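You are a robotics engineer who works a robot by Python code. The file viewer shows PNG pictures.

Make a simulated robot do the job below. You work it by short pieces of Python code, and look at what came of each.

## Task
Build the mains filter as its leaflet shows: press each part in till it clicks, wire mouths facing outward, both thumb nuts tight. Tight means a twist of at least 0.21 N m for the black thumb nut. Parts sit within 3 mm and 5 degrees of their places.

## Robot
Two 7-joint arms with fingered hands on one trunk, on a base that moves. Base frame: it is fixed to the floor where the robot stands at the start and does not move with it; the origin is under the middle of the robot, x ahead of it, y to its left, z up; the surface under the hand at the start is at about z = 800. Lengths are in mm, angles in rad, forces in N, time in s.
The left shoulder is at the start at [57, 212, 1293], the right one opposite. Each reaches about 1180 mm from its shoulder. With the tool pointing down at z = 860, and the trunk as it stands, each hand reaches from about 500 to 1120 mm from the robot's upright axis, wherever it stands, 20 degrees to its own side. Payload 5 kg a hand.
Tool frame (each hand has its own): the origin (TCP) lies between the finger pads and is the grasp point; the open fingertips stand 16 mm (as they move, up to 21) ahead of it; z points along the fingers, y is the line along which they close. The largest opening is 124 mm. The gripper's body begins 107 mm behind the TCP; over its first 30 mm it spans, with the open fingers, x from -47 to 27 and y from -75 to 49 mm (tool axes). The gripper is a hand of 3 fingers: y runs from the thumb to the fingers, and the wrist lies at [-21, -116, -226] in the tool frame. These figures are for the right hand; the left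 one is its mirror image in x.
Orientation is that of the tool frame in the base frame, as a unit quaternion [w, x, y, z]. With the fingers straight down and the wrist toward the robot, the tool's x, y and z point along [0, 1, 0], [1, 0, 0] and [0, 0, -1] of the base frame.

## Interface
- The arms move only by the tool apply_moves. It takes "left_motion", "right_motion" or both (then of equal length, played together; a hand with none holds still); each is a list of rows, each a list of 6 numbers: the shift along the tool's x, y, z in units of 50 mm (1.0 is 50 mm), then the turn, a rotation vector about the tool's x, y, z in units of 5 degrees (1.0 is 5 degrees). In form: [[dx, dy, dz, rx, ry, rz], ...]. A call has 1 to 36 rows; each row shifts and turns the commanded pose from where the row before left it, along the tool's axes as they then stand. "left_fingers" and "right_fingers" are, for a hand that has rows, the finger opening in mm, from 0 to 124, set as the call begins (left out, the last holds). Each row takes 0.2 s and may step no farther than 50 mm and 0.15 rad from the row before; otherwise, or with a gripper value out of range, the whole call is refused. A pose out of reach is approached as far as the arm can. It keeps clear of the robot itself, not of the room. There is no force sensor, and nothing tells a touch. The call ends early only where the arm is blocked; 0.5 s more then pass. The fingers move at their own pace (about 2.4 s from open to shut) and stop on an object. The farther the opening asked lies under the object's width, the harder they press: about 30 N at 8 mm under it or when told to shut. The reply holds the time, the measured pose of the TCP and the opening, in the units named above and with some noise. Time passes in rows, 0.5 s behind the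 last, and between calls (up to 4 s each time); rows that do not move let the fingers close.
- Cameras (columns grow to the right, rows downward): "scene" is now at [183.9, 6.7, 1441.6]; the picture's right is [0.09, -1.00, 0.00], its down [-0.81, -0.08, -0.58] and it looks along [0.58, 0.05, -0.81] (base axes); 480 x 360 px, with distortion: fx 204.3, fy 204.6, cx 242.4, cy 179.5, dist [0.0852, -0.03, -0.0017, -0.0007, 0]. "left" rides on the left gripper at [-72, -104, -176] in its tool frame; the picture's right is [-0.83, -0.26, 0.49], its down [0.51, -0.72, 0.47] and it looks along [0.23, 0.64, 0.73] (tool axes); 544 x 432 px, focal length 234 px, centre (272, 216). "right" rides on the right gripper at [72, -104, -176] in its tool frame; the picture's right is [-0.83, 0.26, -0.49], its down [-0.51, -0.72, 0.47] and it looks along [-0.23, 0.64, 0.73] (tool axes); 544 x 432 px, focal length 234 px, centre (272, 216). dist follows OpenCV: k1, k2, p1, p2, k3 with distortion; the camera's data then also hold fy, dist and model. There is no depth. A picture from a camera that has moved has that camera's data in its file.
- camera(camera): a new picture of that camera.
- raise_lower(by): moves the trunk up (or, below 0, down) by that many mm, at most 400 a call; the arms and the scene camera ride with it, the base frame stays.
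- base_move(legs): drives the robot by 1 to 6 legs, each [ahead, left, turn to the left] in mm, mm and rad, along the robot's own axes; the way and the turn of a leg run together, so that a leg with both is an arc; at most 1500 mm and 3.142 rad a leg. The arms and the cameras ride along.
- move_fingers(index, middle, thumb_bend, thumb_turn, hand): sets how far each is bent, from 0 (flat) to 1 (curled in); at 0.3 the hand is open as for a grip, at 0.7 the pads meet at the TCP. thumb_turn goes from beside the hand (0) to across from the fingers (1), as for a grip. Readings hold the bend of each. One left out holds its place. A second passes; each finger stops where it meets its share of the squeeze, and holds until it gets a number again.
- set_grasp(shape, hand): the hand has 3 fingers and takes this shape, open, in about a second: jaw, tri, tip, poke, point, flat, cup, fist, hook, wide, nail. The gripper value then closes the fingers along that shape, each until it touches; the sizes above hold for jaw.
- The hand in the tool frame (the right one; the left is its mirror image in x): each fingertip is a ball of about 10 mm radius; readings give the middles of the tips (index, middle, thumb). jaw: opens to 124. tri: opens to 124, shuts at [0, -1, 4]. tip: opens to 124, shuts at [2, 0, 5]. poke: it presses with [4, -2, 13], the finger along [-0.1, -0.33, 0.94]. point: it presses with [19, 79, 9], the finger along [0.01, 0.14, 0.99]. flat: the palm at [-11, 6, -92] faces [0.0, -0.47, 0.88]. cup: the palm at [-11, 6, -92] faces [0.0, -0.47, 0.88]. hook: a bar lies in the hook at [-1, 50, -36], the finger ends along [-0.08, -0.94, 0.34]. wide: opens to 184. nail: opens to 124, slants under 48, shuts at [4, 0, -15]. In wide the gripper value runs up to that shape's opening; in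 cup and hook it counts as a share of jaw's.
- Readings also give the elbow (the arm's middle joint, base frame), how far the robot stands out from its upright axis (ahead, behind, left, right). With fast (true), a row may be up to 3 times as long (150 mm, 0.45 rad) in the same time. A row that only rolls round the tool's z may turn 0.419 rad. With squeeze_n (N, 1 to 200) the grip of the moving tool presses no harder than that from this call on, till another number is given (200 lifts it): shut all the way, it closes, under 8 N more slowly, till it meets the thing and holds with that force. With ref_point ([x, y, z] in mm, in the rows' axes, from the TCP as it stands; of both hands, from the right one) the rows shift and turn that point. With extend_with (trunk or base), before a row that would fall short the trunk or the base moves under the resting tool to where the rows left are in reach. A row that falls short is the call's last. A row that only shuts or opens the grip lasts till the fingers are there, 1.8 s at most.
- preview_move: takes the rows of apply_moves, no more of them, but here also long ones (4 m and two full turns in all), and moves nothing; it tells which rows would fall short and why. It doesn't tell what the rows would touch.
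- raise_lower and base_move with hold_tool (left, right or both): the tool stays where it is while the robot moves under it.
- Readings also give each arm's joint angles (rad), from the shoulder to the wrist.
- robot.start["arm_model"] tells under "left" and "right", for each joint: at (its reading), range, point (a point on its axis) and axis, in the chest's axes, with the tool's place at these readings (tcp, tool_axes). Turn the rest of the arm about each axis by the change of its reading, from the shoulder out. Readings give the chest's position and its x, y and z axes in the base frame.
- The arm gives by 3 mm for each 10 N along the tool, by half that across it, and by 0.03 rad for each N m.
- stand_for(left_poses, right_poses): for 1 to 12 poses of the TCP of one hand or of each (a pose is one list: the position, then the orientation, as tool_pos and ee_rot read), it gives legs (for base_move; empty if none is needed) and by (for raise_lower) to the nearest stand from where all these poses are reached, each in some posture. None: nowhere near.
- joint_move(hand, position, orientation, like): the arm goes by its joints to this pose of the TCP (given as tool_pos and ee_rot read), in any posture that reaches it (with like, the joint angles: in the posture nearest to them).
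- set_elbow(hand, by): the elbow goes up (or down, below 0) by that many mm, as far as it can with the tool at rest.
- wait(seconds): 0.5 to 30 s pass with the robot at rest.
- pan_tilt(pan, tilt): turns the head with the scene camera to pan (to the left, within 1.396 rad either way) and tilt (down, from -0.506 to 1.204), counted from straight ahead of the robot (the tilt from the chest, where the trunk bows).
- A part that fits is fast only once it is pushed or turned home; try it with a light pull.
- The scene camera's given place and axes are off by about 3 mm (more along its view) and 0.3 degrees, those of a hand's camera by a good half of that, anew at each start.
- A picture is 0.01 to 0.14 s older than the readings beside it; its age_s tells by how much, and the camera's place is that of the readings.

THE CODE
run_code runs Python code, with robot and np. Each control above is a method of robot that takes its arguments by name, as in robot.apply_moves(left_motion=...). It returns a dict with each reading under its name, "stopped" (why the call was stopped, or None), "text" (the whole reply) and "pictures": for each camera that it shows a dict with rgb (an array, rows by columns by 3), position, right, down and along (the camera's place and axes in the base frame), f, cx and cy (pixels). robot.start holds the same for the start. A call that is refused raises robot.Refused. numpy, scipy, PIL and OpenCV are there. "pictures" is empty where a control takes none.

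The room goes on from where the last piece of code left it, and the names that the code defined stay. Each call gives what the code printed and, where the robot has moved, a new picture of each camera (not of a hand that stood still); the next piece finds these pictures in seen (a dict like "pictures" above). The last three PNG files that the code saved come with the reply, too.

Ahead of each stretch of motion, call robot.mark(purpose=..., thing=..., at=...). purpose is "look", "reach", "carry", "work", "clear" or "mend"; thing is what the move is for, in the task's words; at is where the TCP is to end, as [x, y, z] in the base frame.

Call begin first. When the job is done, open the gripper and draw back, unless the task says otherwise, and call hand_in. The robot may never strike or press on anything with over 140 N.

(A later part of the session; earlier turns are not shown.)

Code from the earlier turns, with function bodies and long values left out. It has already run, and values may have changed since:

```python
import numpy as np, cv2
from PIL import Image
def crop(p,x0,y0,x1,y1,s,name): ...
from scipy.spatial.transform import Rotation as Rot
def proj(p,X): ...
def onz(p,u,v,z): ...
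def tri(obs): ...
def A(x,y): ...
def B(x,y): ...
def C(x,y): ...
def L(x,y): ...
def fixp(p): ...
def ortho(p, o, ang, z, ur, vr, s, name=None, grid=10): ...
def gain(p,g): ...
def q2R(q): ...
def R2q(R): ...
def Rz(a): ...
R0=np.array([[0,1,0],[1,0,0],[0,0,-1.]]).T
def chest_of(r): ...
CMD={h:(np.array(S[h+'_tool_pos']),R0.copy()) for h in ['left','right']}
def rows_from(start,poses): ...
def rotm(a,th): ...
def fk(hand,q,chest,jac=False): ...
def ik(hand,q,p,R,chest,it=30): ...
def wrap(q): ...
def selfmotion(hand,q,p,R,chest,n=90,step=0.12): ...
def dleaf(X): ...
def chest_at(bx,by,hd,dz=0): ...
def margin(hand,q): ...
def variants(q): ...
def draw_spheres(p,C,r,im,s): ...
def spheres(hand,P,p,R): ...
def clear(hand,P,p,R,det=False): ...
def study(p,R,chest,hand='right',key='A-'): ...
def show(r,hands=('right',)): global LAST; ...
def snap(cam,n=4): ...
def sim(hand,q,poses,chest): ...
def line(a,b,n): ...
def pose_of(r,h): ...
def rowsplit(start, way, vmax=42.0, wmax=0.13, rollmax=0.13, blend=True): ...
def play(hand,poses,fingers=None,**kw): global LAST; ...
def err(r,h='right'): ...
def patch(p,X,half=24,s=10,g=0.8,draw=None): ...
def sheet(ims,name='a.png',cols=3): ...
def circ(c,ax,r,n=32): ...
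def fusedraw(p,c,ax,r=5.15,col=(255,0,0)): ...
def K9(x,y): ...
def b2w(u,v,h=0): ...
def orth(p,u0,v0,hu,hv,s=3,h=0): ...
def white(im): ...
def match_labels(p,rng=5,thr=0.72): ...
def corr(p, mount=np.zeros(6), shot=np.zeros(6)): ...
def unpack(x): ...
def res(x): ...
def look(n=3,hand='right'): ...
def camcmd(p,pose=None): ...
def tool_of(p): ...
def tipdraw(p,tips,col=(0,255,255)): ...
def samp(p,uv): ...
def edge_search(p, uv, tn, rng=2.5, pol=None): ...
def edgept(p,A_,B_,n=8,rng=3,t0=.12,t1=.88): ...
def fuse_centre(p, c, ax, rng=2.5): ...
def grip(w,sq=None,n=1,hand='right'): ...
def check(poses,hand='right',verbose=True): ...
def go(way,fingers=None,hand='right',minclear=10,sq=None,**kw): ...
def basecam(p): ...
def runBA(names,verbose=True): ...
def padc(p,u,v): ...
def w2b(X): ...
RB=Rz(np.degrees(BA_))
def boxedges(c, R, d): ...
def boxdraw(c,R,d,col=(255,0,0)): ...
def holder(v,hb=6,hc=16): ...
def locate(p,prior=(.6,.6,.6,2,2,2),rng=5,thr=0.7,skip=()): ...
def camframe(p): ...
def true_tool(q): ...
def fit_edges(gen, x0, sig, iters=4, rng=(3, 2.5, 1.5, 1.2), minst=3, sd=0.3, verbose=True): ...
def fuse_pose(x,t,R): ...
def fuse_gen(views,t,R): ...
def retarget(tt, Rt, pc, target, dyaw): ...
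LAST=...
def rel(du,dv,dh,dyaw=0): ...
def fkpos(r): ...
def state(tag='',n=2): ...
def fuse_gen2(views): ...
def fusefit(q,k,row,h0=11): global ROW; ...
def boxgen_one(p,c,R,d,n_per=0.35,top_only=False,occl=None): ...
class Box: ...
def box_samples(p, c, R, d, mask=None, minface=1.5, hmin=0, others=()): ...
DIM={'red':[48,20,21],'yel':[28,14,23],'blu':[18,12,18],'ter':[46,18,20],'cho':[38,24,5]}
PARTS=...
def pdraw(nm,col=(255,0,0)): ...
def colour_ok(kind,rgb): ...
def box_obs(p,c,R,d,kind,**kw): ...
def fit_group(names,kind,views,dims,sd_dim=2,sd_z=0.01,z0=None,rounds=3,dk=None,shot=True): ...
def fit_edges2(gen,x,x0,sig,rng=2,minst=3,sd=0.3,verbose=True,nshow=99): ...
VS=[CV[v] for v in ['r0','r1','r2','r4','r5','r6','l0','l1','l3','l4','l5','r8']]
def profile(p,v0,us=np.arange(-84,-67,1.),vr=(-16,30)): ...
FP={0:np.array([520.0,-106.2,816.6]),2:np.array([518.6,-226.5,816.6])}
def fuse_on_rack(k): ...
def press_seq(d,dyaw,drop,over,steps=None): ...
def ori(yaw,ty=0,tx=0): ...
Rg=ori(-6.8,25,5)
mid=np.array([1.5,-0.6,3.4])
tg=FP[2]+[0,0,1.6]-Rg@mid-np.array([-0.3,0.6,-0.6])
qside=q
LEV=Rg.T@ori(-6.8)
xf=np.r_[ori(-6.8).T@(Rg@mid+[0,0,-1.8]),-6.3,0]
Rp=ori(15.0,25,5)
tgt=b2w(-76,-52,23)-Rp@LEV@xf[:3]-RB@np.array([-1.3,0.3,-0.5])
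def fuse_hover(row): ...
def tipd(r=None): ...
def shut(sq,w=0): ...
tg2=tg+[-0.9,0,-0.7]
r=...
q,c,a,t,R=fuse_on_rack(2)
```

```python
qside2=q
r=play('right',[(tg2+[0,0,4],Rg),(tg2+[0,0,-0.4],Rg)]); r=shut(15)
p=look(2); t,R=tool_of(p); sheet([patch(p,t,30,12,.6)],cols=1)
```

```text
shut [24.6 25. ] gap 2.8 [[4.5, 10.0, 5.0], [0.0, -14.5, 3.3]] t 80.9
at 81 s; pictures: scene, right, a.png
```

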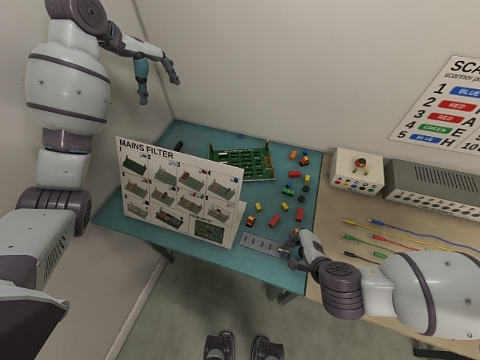

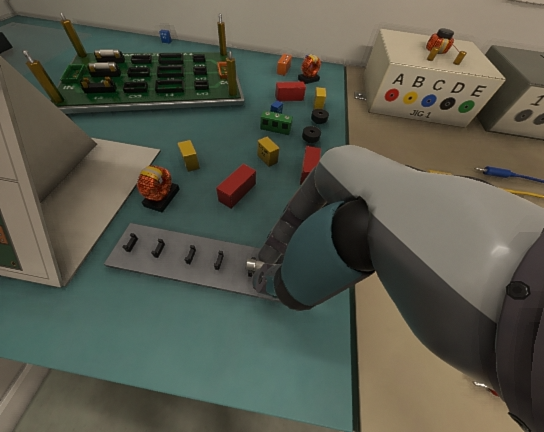

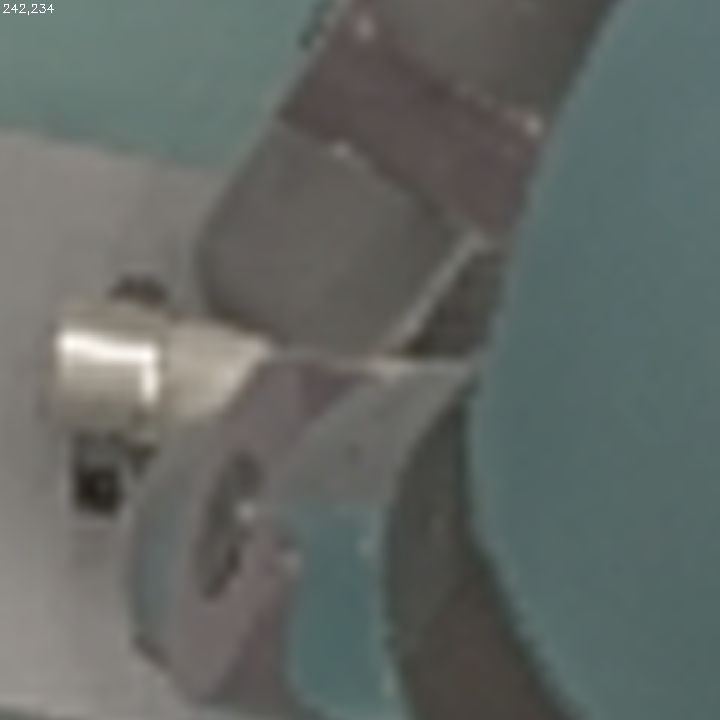

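```python
tgt=b2w(-76,-52,23)-Rp@LEV@xf[:3]-RB@np.array([-1.8,0.0,-1.2])
robot.mark(purpose='carry',thing='fuse to F3',at=(tgt-[0,0,9.6]).tolist())
c=CMD['right'][0]
r=go([(c+[1,0,12],Rg),(c+[12,3,36],Rg),((600,-210,890),ori(-2,25,5)),((775,-165,910),ori(10,25,5)),((800,-10,900),Rp),(tgt+[10,-8,30],Rp),(tgt+[0,0,8],Rp),(tgt,Rp)])
x2,c,a=fuse_hover(-52)
```

```text
clear min 23 at row 14/15 sphere 8; joint margin 0.04; end q [1.43, 0.43, -1.8, 1.69, 0.56, -0.81, 1.81] elbow [ 664. -473. 1198.]
t=84.4 stopped=None
 right pos [765.6, 78.8, 842.2] gap 1.5 shape tip tips [[3.1, 11.4, 6.6], [-11.4, -2.4, -70.2], [-0.1, -12.5, 3.9]]
   q [1.426, 0.429, -1.798, 1.689, 0.559, -0.819, 1.812] elbow [664.9, -473.2, 1200.0]
   err ([1.05, 0.65, 0.81], [0.06, -0.09, -0.17]) clear 25 chest [158.3, -193.4, 1363.5]
locate right 5 labels, shot [ 0.4  1.4 -1.   1.4  0.6 -1.5] rms px 0.15
 cmd h 28.4 vis-cmd(uvh) [-1.14, 1.32, -0.8] fk-cmd [0.36, 2.49, 1.01] gap 1.5 [[3.1, 11.4, 6.6], [-0.1, -12.5, 3.9]]
locate left 9 labels, shot [-0.1 -0.   0.6 -2.4 -0.3  0.4] rms px 0.07
fit [4.01, 0.26, 9.19, -7.62, 2.44] sd [0.28, 0.18, 0.87, 0.68, 3.31] n 21.0 med px 0.08
[-76.4 -49.5  18.4] 1.10531263613166 -0.04505656379861434
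at 85 s; pictures: scene, right, a.png
```

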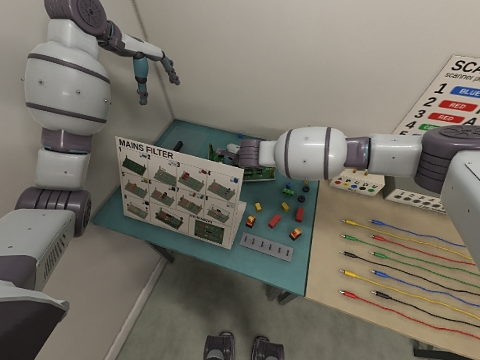

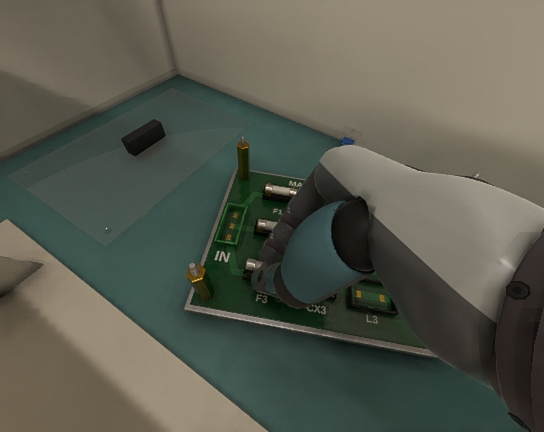

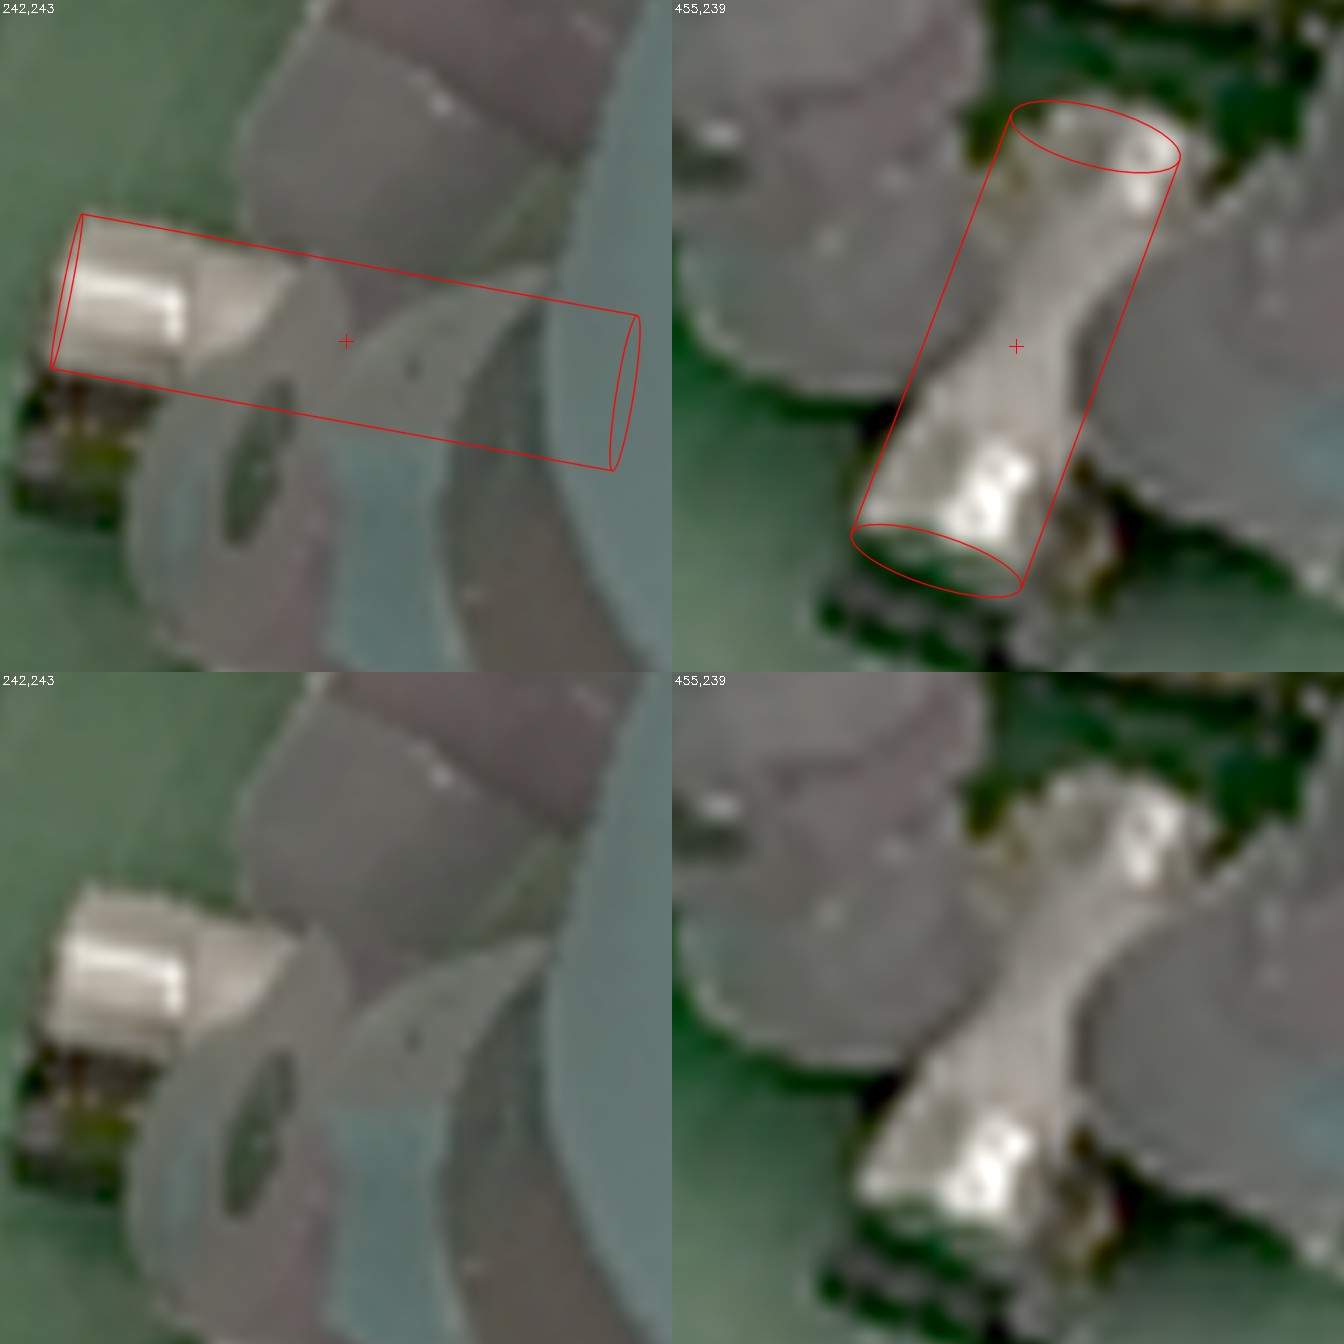

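```python
robot.mark(purpose='work',thing='press the fuse into F3',at=rel(0.4,-2,-6)[0].tolist())
r=play('right',[rel(0.4,-2.0,0,-0.3),rel(0.4,-2.0,-3,-0.3),rel(0.4,-2.0,-6.3,-0.3),rel(0.4,-2.0,-11,-0.3),rel(0.4,-2.0,-16,-0.3)]); q,t,R=state('pressed'); print(w2b(fuse_pose(x2,t,R@LEV)[0]),r['stopped'])
ims=[patch(q,b2w(-76,-52,12),24,14,.5,fusedraw(q,b2w(-76,-52,13.4),RB[:,0]))]
k=locate(snap('left')); ims+=[patch(k,b2w(-76,-52,12),16,21,.5,fusedraw(k,b2w(-76,-52,13.4),RB[:,0]))]; sheet(ims,cols=2)
```

```text
locate right 3 labels, shot [ 0.3  1.4  2.2  0.7 -0.8 -0.5] rms px 0.09
pressed cmd h 12.4 vis-cmd(uvh) [-1.19, 2.11, 5.85] fk-cmd [1.0, 2.27, 7.71] gap 3.8 [[4.4, 9.9, 4.9], [1.5, -13.1, 3.2]]
[-76.1 -50.6   9.1] None
locate left 10 labels, shot [-0.9 -0.4 -0.4  0.8  4.   1.1] rms px 0.08
at 86 s; pictures: scene, right, a.png
```

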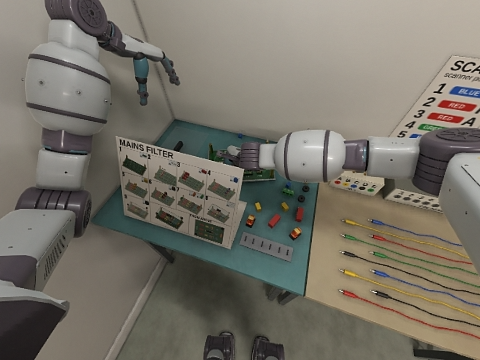

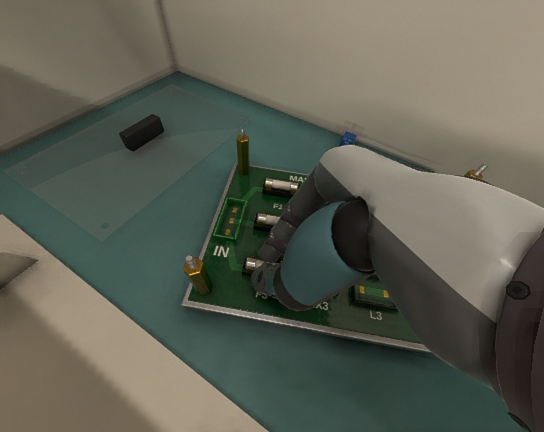

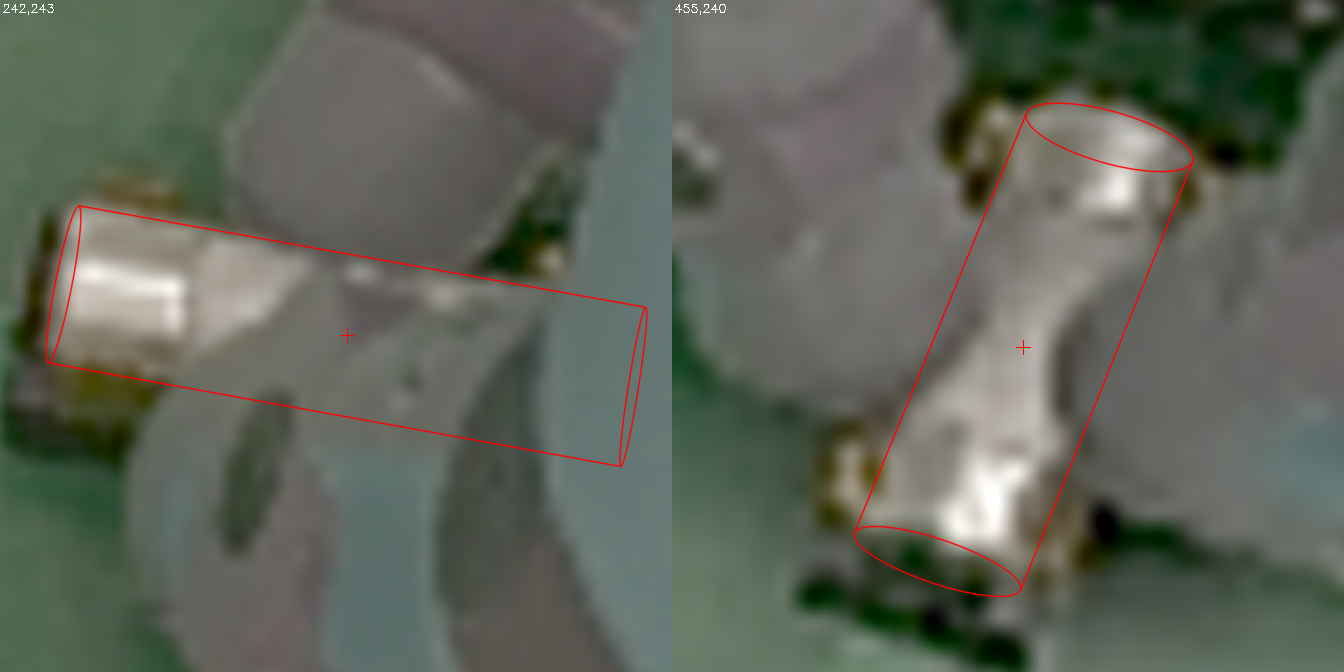

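```python
robot.mark(purpose='work',thing='light pull on the fuse in F3',at=rel(0,0,24)[0].tolist())
r=play('right',[rel(0,0,5),rel(0,0,9),rel(0,0,12),rel(0,0,16),rel(0,0,20),rel(0,0,24)],fingers=0,squeeze_n=5); q,t,R=state('slid')
ims=[patch(q,b2w(-76,-52,12),24,14,.5,fusedraw(q,b2w(-76,-52,13.4),RB[:,0]))]
k=locate(snap('left')); ims+=[patch(k,b2w(-76,-52,12),16,21,.5,fusedraw(k,b2w(-76,-52,13.4),RB[:,0]))]; sheet(ims,cols=2)
VS+= [qside,qside2]
print(fit_group(['redA','redB','redC'],'red',VS,DIM['red'],sd_z=0.5,z0=799.7))
crop(gain(qside,.7),130,40,350,220,6,'b.png')
```

```text
locate right 5 labels, shot [-0.6  1.3 -1.3  0.6  0.9  0.5] rms px 0.1
slid cmd h 36.4 vis-cmd(uvh) [-1.97, 0.78, -0.96] fk-cmd [-1.06, 0.48, -0.74] gap 1.2 [[4.6, 6.9, 4.4], [0.1, -10.2, 2.6]]
locate left 9 labels, shot [-0.6 -0.1  0.1 -1.1  1.5 -0.8] rms px 0.04
fit [48.78, 19.19, 23.38, 799.61, 669.19, -257.59, -1.1, 614.88, -173.47, -24.16, 853.32, -209.81, -70.14] 
   sd [0.1, 0.06, 0.1, 0.24, 0.19, 0.2, 0.22, 0.14, 0.16, 0.14, 0.28, 0.24, 0.23] n 828 med px 0.14
[ 48.8  19.2  23.4 799.6]
at 88 s; pictures: scene, right, a.png, b.png
```

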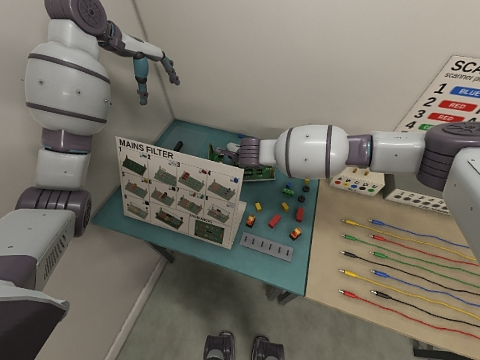

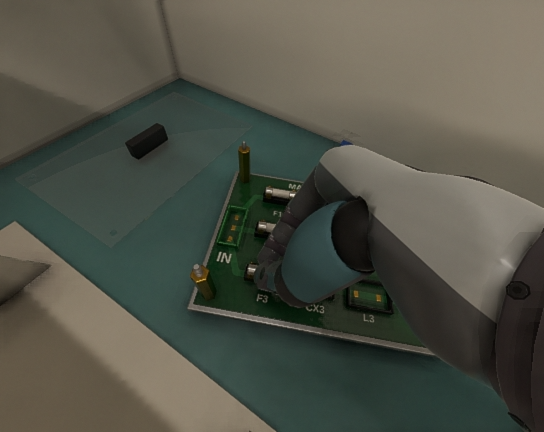

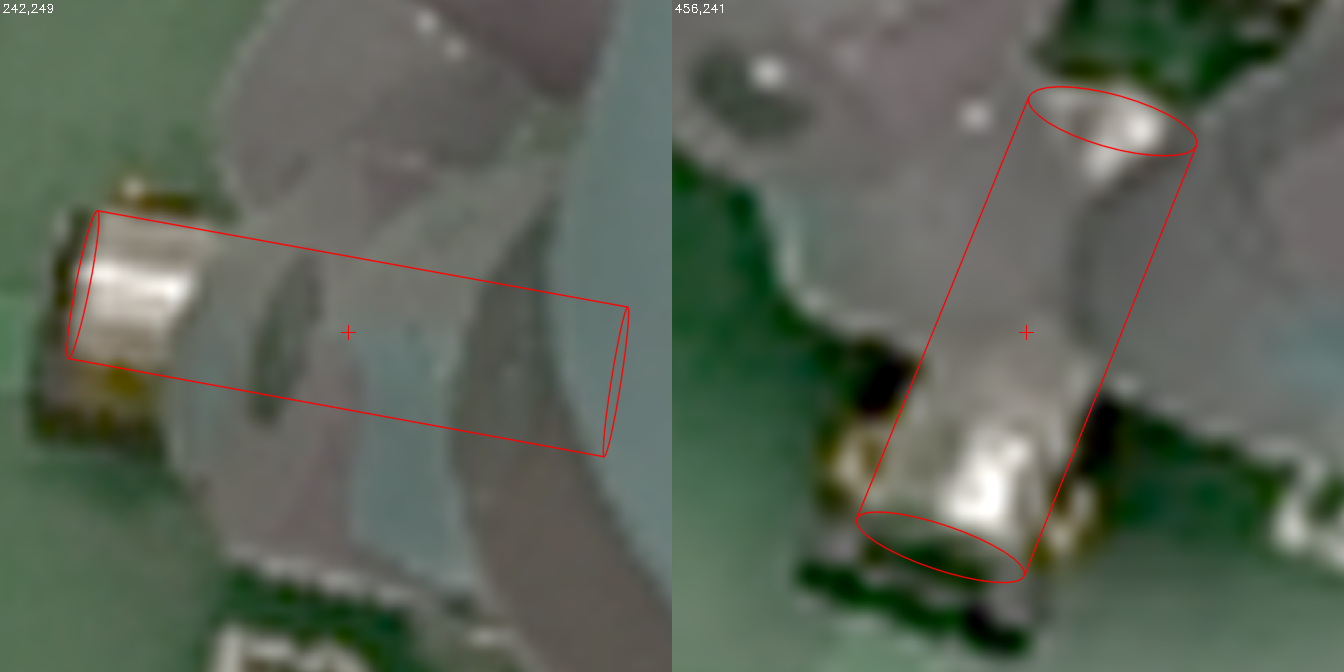

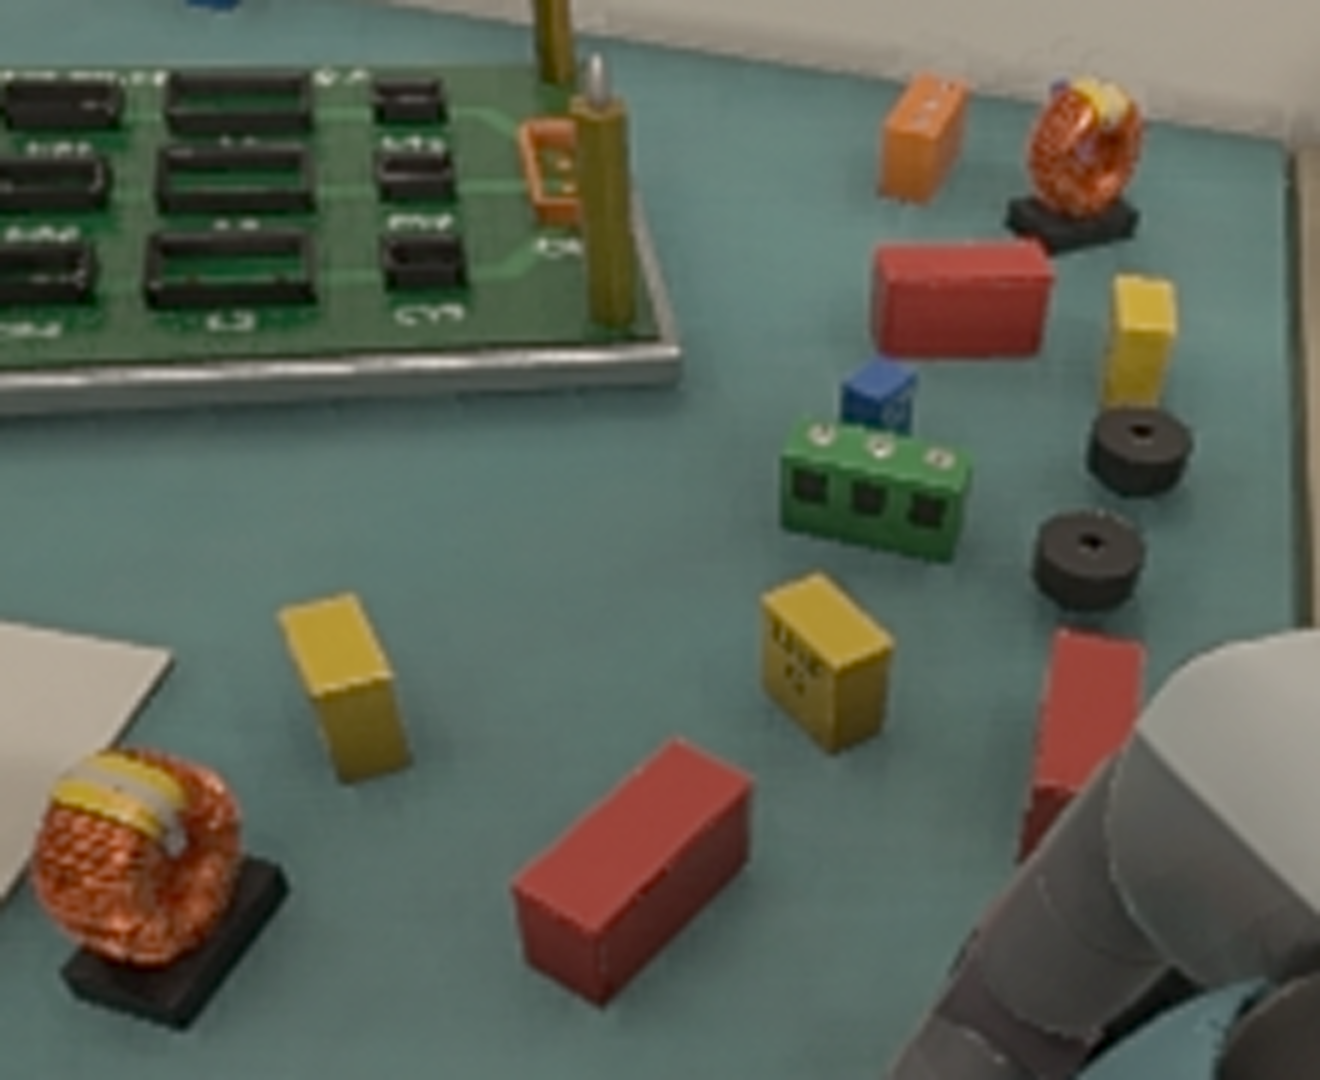

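```python
def plane_view(p,t,R,x0,yr,zr,s=7,g=.55):
    Y,Z=np.meshgrid(np.arange(yr[0],yr[1],1/s),np.arange(zr[0],zr[1],1/s)); X=t+np.stack([np.full_like(Y,x0),Y,Z],-1).reshape(-1,3)@R.T
    m=proj(p,X).reshape(Y.shape+(2,)).astype(np.float32); im=cv2.remap(gain(p,g)['rgb'],m[...,0],m[...,1],cv2.INTER_CUBIC); ov=im.copy()
    for y in range(yr[0],yr[1],10): cv2.line(ov,((y-yr[0])*s,0),((y-yr[0])*s,im.shape[0]),(255,255,0),1); cv2.putText(im,str(y),((y-yr[0])*s-8,12),0,.4,(255,0,0),1)
    for z in range(zr[0],zr[1],10): cv2.line(ov,(0,(z-zr[0])*s),(im.shape[1],(z-zr[0])*s),(255,255,0),1); cv2.putText(im,str(z),(0,(z-zr[0])*s),0,.4,(255,0,0),1)
    return cv2.addWeighted(im,.85,ov,.15,0)
print(R.T@(k['position']-t))
Image.fromarray(plane_view(k,t,R,5,(-90,90),(-150,30))).save('a.png')
crop(gain(k,.6),380,120,544,320,7,'b.png')
```

```text
[ 359.3  -58.9 -324.7]
at 88 s; pictures: a.png, b.png
```

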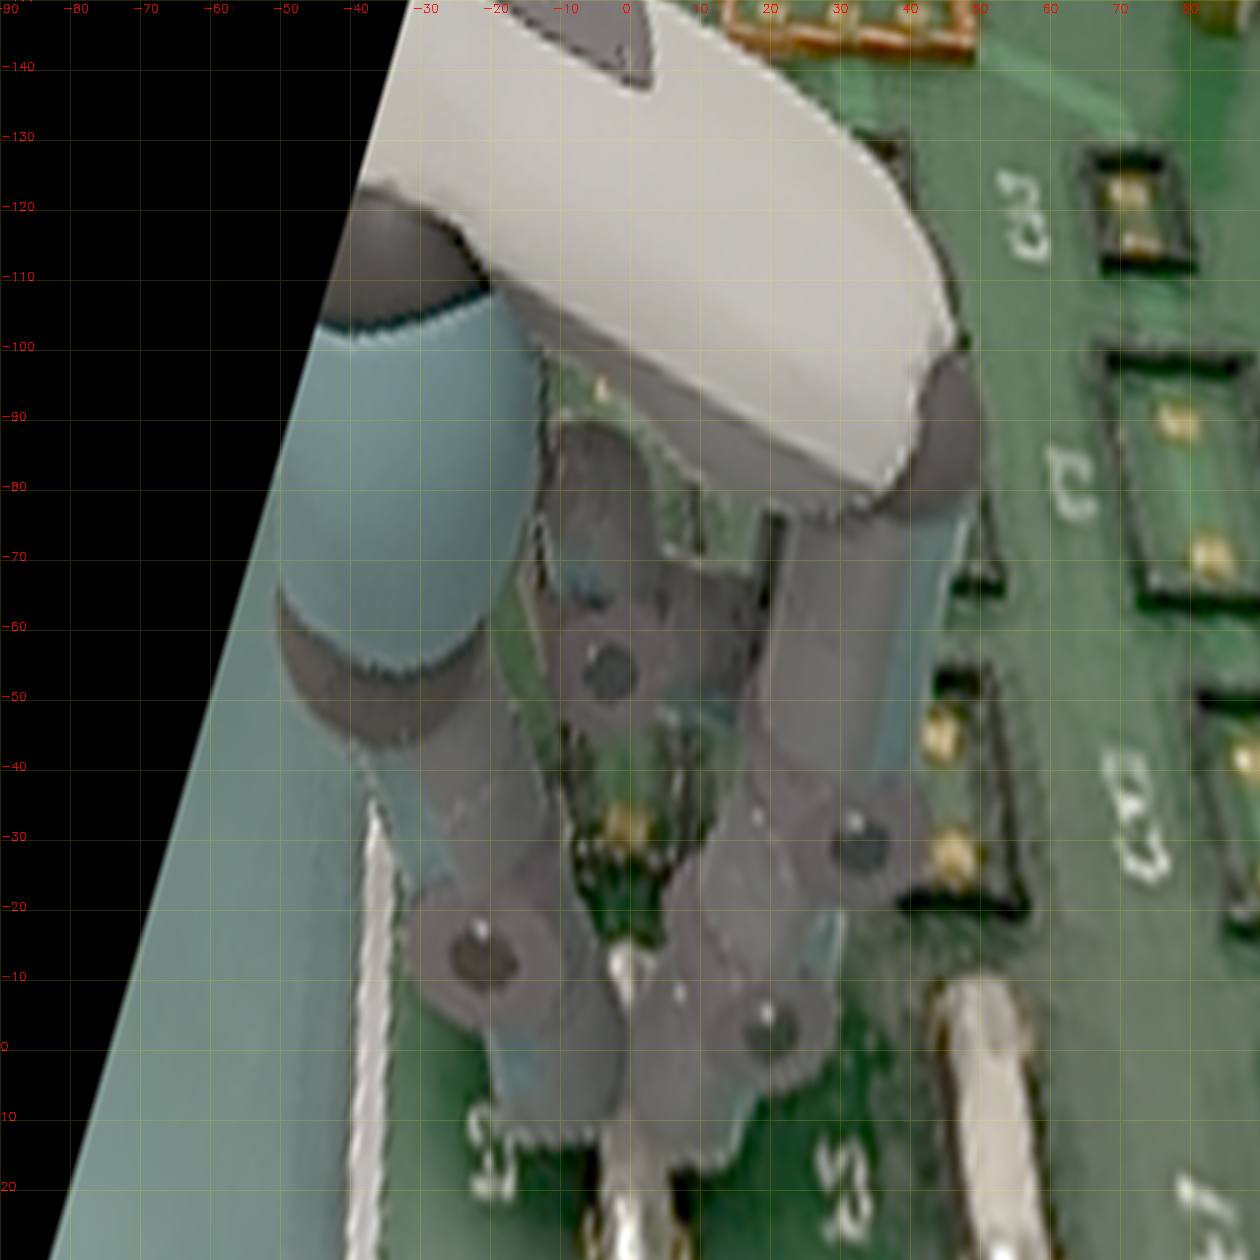

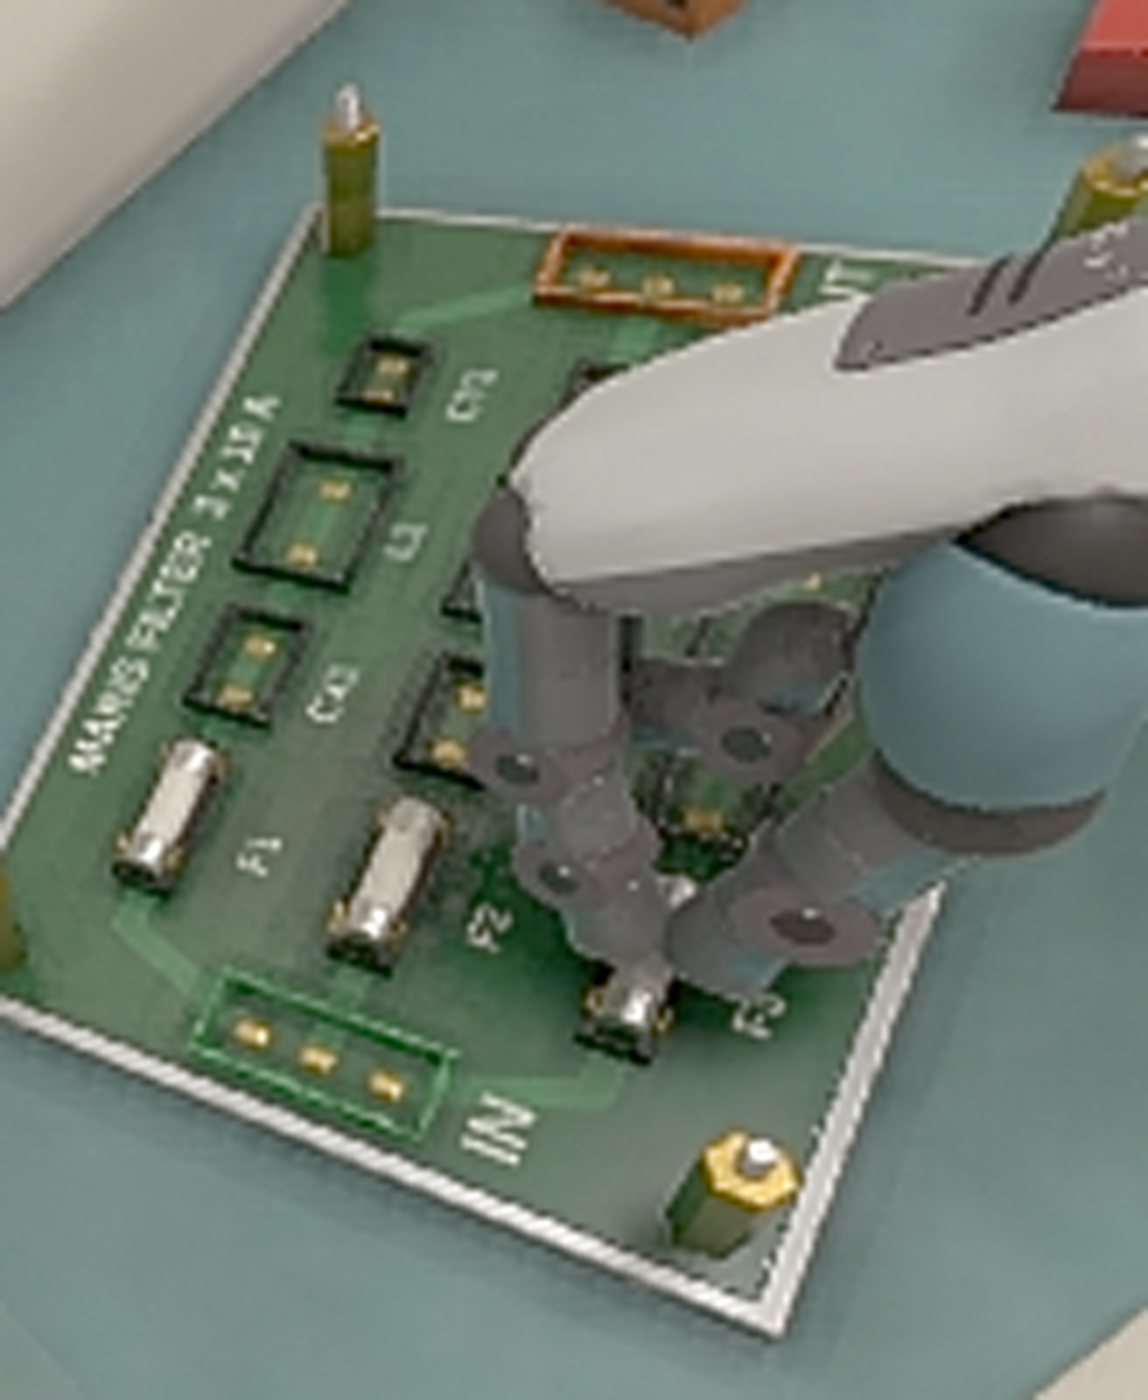

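```python
TZ=799.7; DIM['red']=[48.7,19.2,23.3]
KIND={'red':'red','yel':'yel','blu':'blu','ora':'ora','grn':'grn'}
def pinch_geom(w):
    # pinch middle in the tool frame and the yaw of the line between the tips, for a part w wide
    d=w+15.; return np.array([1.4,-0.8,4.0]),np.degrees(np.arctan2(2.6,d))
def grasp_pose(nm,face_yaw,h,w,ty=0,tx=-1.5,along=0,across=0):
    k_,x,y,a=PARTS[nm]; m,dy=pinch_geom(w); R=ori(face_yaw-dy*np.cos(np.radians(ty)),ty,tx)
    P=np.array([x,y,TZ+h])+Rz(face_yaw)@[across,along,0]
    return P-R@m,R,P
def part_fit_table(nm,q,sig=(2,2,3)):
    k_,x,y,a=PARTS[nm]; d=np.array(DIM[k_],float); x0=np.array([x,y,a],float); xx=x0.copy()
    for rd,rg in enumerate((3,1.8,1.3)):
        U,T=box_obs(q,np.array([xx[0],xx[1],TZ]),Rz(xx[2]),d,KIND[k_])
        gen=lambda y:[(q,np.array([y[0],y[1],TZ])+(U*d)@Rz(y[2]).T,T@Rz(y[2]).T,None)]
        xx=fit_edges2(gen,xx,x0,sig,rng=rg,verbose=rd==2)
    return np.array([xx[0],xx[1],TZ]),Rz(xx[2])
def vis_edges(p,c,R,d,col=(0,255,255)):
    P,E,F=boxgen_one(p,c,R,d); out=[]
    for a,b in E:
        if any(a in idx and b in idx and n@(p['position']-P[a])>0 for n,idx in F.values()): out.append((P[[a,b]],col))
    return out
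HELD={}
def at_grasp(nm,w,n=3):
    p=look(n); q=locate(p,rng=6); t,R=true_tool(q); c,Rp_=part_fit_table(nm,q); k_=PARTS[nm][0]; m,dy=pinch_geom(w)
    off=Rp_.T@(t+R@m-c); print('pinch middle in the part frame',off,'true-cmd',t-CMD['right'][0],'tips',round(tipd(),1))
    HELD.update(nm=nm,kind=k_,c=R.T@(c-t),R=R.T@Rp_,m=m,q=q)
    cc=c+[0,0,DIM[k_][2]/2]; sheet([patch(q,cc,42,8,.6,vis_edges(q,c,Rp_,DIM[k_])),patch(q,cc,42,8,.6)],cols=2); return off,Rp_
OFFP=np.array([0.3,0.8,-0.6])   # true minus commanded, over the parts
tg,Rg,P=grasp_pose('redB',PARTS['redB'][3]+90,15.5,19); tg=tg-OFFP; c=CMD['right'][0]
robot.mark(purpose='reach',thing='first red fuse cover',at=tg.tolist())
r=go([(c+[8,-8,32],CMD['right'][1]),((800,-10,902),ori(24,20,3)),((770,-150,905),ori(42,10,0)),(tg+[20,0,65],Rg),(tg+[0,0,32],Rg),(tg+[0,0,14],Rg),(tg+[0,0,4],Rg),(tg,Rg)],fingers=32,sq=15)
off,Rp_=at_grasp('redB',19)
```

```text
clear min 23 at row 0/13 sphere 8; joint margin 0.27; end q [1.54, 0.89, -2.13, 2.19, 0.29, -0.63, 1.09] elbow [ 599. -675. 1263.]
t=91.0 stopped=None
 right pos [616.4, -175.7, 818.9] gap 30.3 shape tip tips [[2.6, 25.5, 4.4], [-12.0, -5.0, -57.1], [-0.2, -27.1, 3.4]]
   q [1.532, 0.887, -2.121, 2.187, 0.293, -0.641, 1.086] elbow [597.2, -677.3, 1259.4]
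   err ([0.26, -1.37, -0.92], [-0.1, -0.07, -0.07]) clear 83 chest [157.7, -193.5, 1362.7]
locate right 2 labels, shot [-0.2 -0.1 -0.6 -1.4  0.6  0.3] rms px 0.04
fit [614.53, -174.59, -24.14] 
   sd [0.09, 0.12, 0.4] n 43 med px 0.14
pinch middle in the part frame [-0.5 -0.7 15.3] true-cmd [-0.8 -0.8 -0.8] tips 52.7
at 91 s; pictures: scene, right, a.png
```

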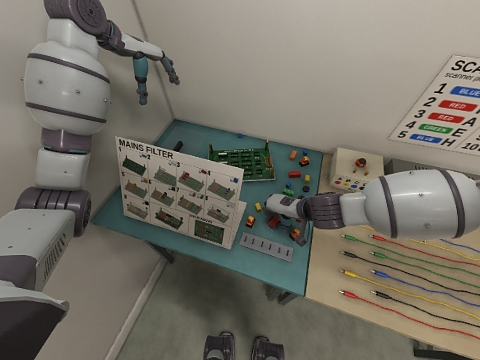

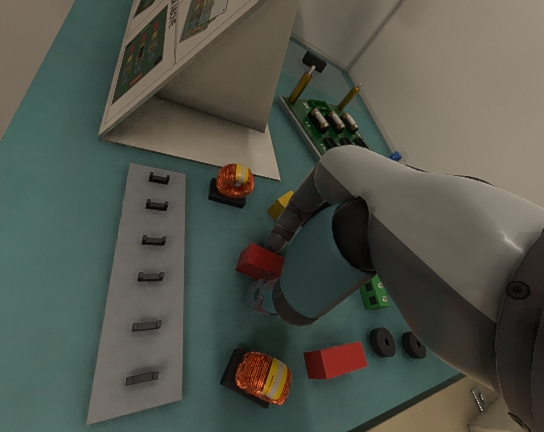

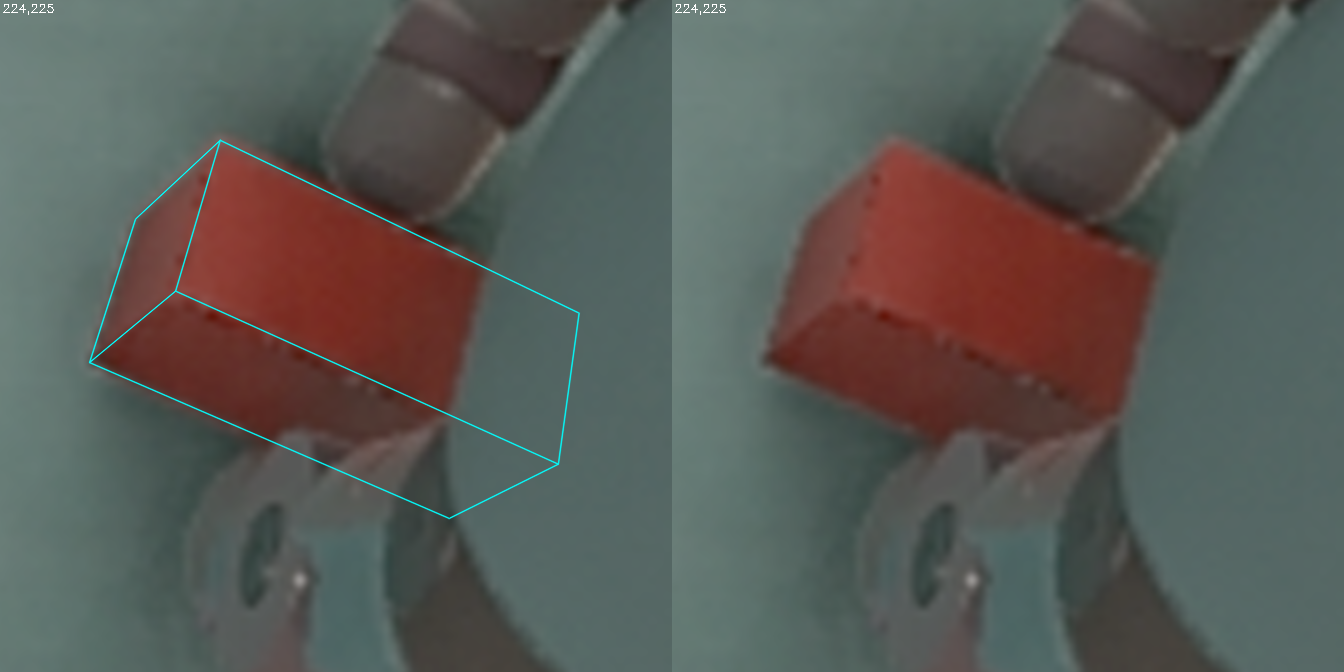

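```python
OFFB=RB@np.array([-1.5,0.6,-0.7])
def place_pose(u,v,h,pang,c=None,Rh=None):
    # command pose that puts the held part's foot centre at (u,v,h), its long axis at pang degrees to the board's u
    c=HELD['c'] if c is None else c; Rh=HELD['R'] if Rh is None else Rh
    Rt=RB@Rz(pang)@Rh.T; return b2w(u,v,h)-Rt@c-OFFB,Rt
def held_pose(x,t,R):
    # x: shift (part axes) and turn (deg, part axes) about the pinch
    R0p=R@HELD['R']; piv=t+R@HELD['m']; Q=R0p@Rot.from_rotvec(np.radians(x[3:6])).as_matrix()@R0p.T
    return piv+Q@(t+R@HELD['c']-piv)+R0p@x[:3],Q@R0p
def held_fit(views,t,R,sig=(0.7,1.2,0.8,2.5,2.5,2.5),x0=None,hmin=0):
    d=np.array(DIM[HELD['kind']],float); x=np.zeros(6) if x0 is None else np.array(x0,float); xp=np.zeros(6)
    for rd,rg in enumerate((3,2,1.5,1.2)):
        c,Rp_=held_pose(x,t,R); OB=[(p,)+box_obs(p,c,Rp_,d,KIND[HELD['kind']],hmin=hmin) for p in views]; OB=[o for o in OB if len(o[1])>1]
        def gen(y):
            c,Rp_=held_pose(y,t,R); return [(p,c+(U*d)@Rp_.T,T@Rp_.T,None) for p,U,T in OB]
        x=fit_edges2(gen,x,xp,sig,rng=rg,verbose=rd==3)
    return x
def hover(u,v,pang,wait=True,useleft=True,**kw):
    if wait:
        global LAST; LAST=robot.wait(seconds=0.5)
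    q,t,R=state(n=4); k=locate(snap('left')); x=held_fit([q,k] if useleft else [q],t,R,**kw); c,Rp_=held_pose(x,t,R); d=DIM[HELD['kind']]
    w=np.degrees(Rot.from_matrix(RB.T@Rp_@Rz(-pang)).as_rotvec()); print('foot',(w2b(c)-[u,v,0]).round(2).tolist(),'tilt u,v,yaw',w.round(2).tolist())
    cc=c+[0,0,d[2]/2]; sheet([patch(q,cc,42,8,.55,vis_edges(q,c,Rp_,d)),patch(k,cc,24,14,.55,vis_edges(k,c,Rp_,d)),patch(q,cc,42,8,.55),patch(k,cc,24,14,.55)],cols=2)
    HELD.update(x=x,t=t,Rt=R,cw=c,Rw=Rp_,uv=(u,v),pang=pang); return q,k
r=shut(20)
T=place_pose(-76,52,23.5,0); print(T[0],np.degrees(np.arctan2(T[1][1,1],T[1][0,1])))
robot.mark(purpose='carry',thing='red cover to F1',at=(T[0]-[0,0,23.5]).tolist()); c=CMD['right'][0]
if tipd()>28:
    r=go([(c+[0,0,32],Rg),(c+[30,0,75],ori(55)),((790,-160,912),ori(35)),((850,-20,910),ori(22)),(T[0]+[0,-10,30],T[1]),(T[0]+[0,0,8],T[1]),T])
    q,k=hover(-76,52,0)
```

```text
shut [33.6 33.6] gap 16.1 [[4.1, 15.8, 4.5], [-0.8, -17.4, 2.7]] t 93.0
[859.5 117.6 856.5] 16.89154237343979
clear min 58 at row 13/14 sphere 6; joint margin 0.26; end q [1.56, 0.16, -1.89, 1.39, 0.68, -1.05, 1.53] elbow [ 684. -343. 1247.]
t=96.4 stopped=None
 right pos [858.5, 116.9, 858.9] gap 16.1 shape tip tips [[4.1, 15.8, 4.5], [-12.0, -2.5, -71.7], [1.3, -17.8, 3.8]]
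   q [1.566, 0.162, -1.887, 1.389, 0.688, -1.047, 1.529] elbow [682.8, -344.5, 1247.8]
   err ([-0.98, -0.69, 2.37], [0.05, 0.09, 0.35]) clear 60 chest [158.3, -193.6, 1364.1]
locate right 9 labels, shot [-0.8  0.8 -0.2  1.8  0.4  2. ] rms px 0.11
 cmd h 43.5 vis-cmd(uvh) [-1.42, 0.02, -0.06] fk-cmd [-0.43, 0.92, 2.02] gap 16.1 [[4.1, 15.8, 4.5], [1.3, -17.8, 3.8]]
locate left 6 labels, shot [-0.3 -0.1 -0.1  0.1  1.1 -0.1] rms px 0.06
fit [-1.14, 0.95, -0.02, -2.57, 2.1, 3.12] 
   sd [0.14, 0.19, 0.37, 0.53, 0.43, 0.39] n 80 med px 0.22
foot [-1.69, -0.29, 24.1] tilt u,v,yaw [-2.49, 2.23, 3.42]
at 97 s; pictures: scene, right, a.png
```

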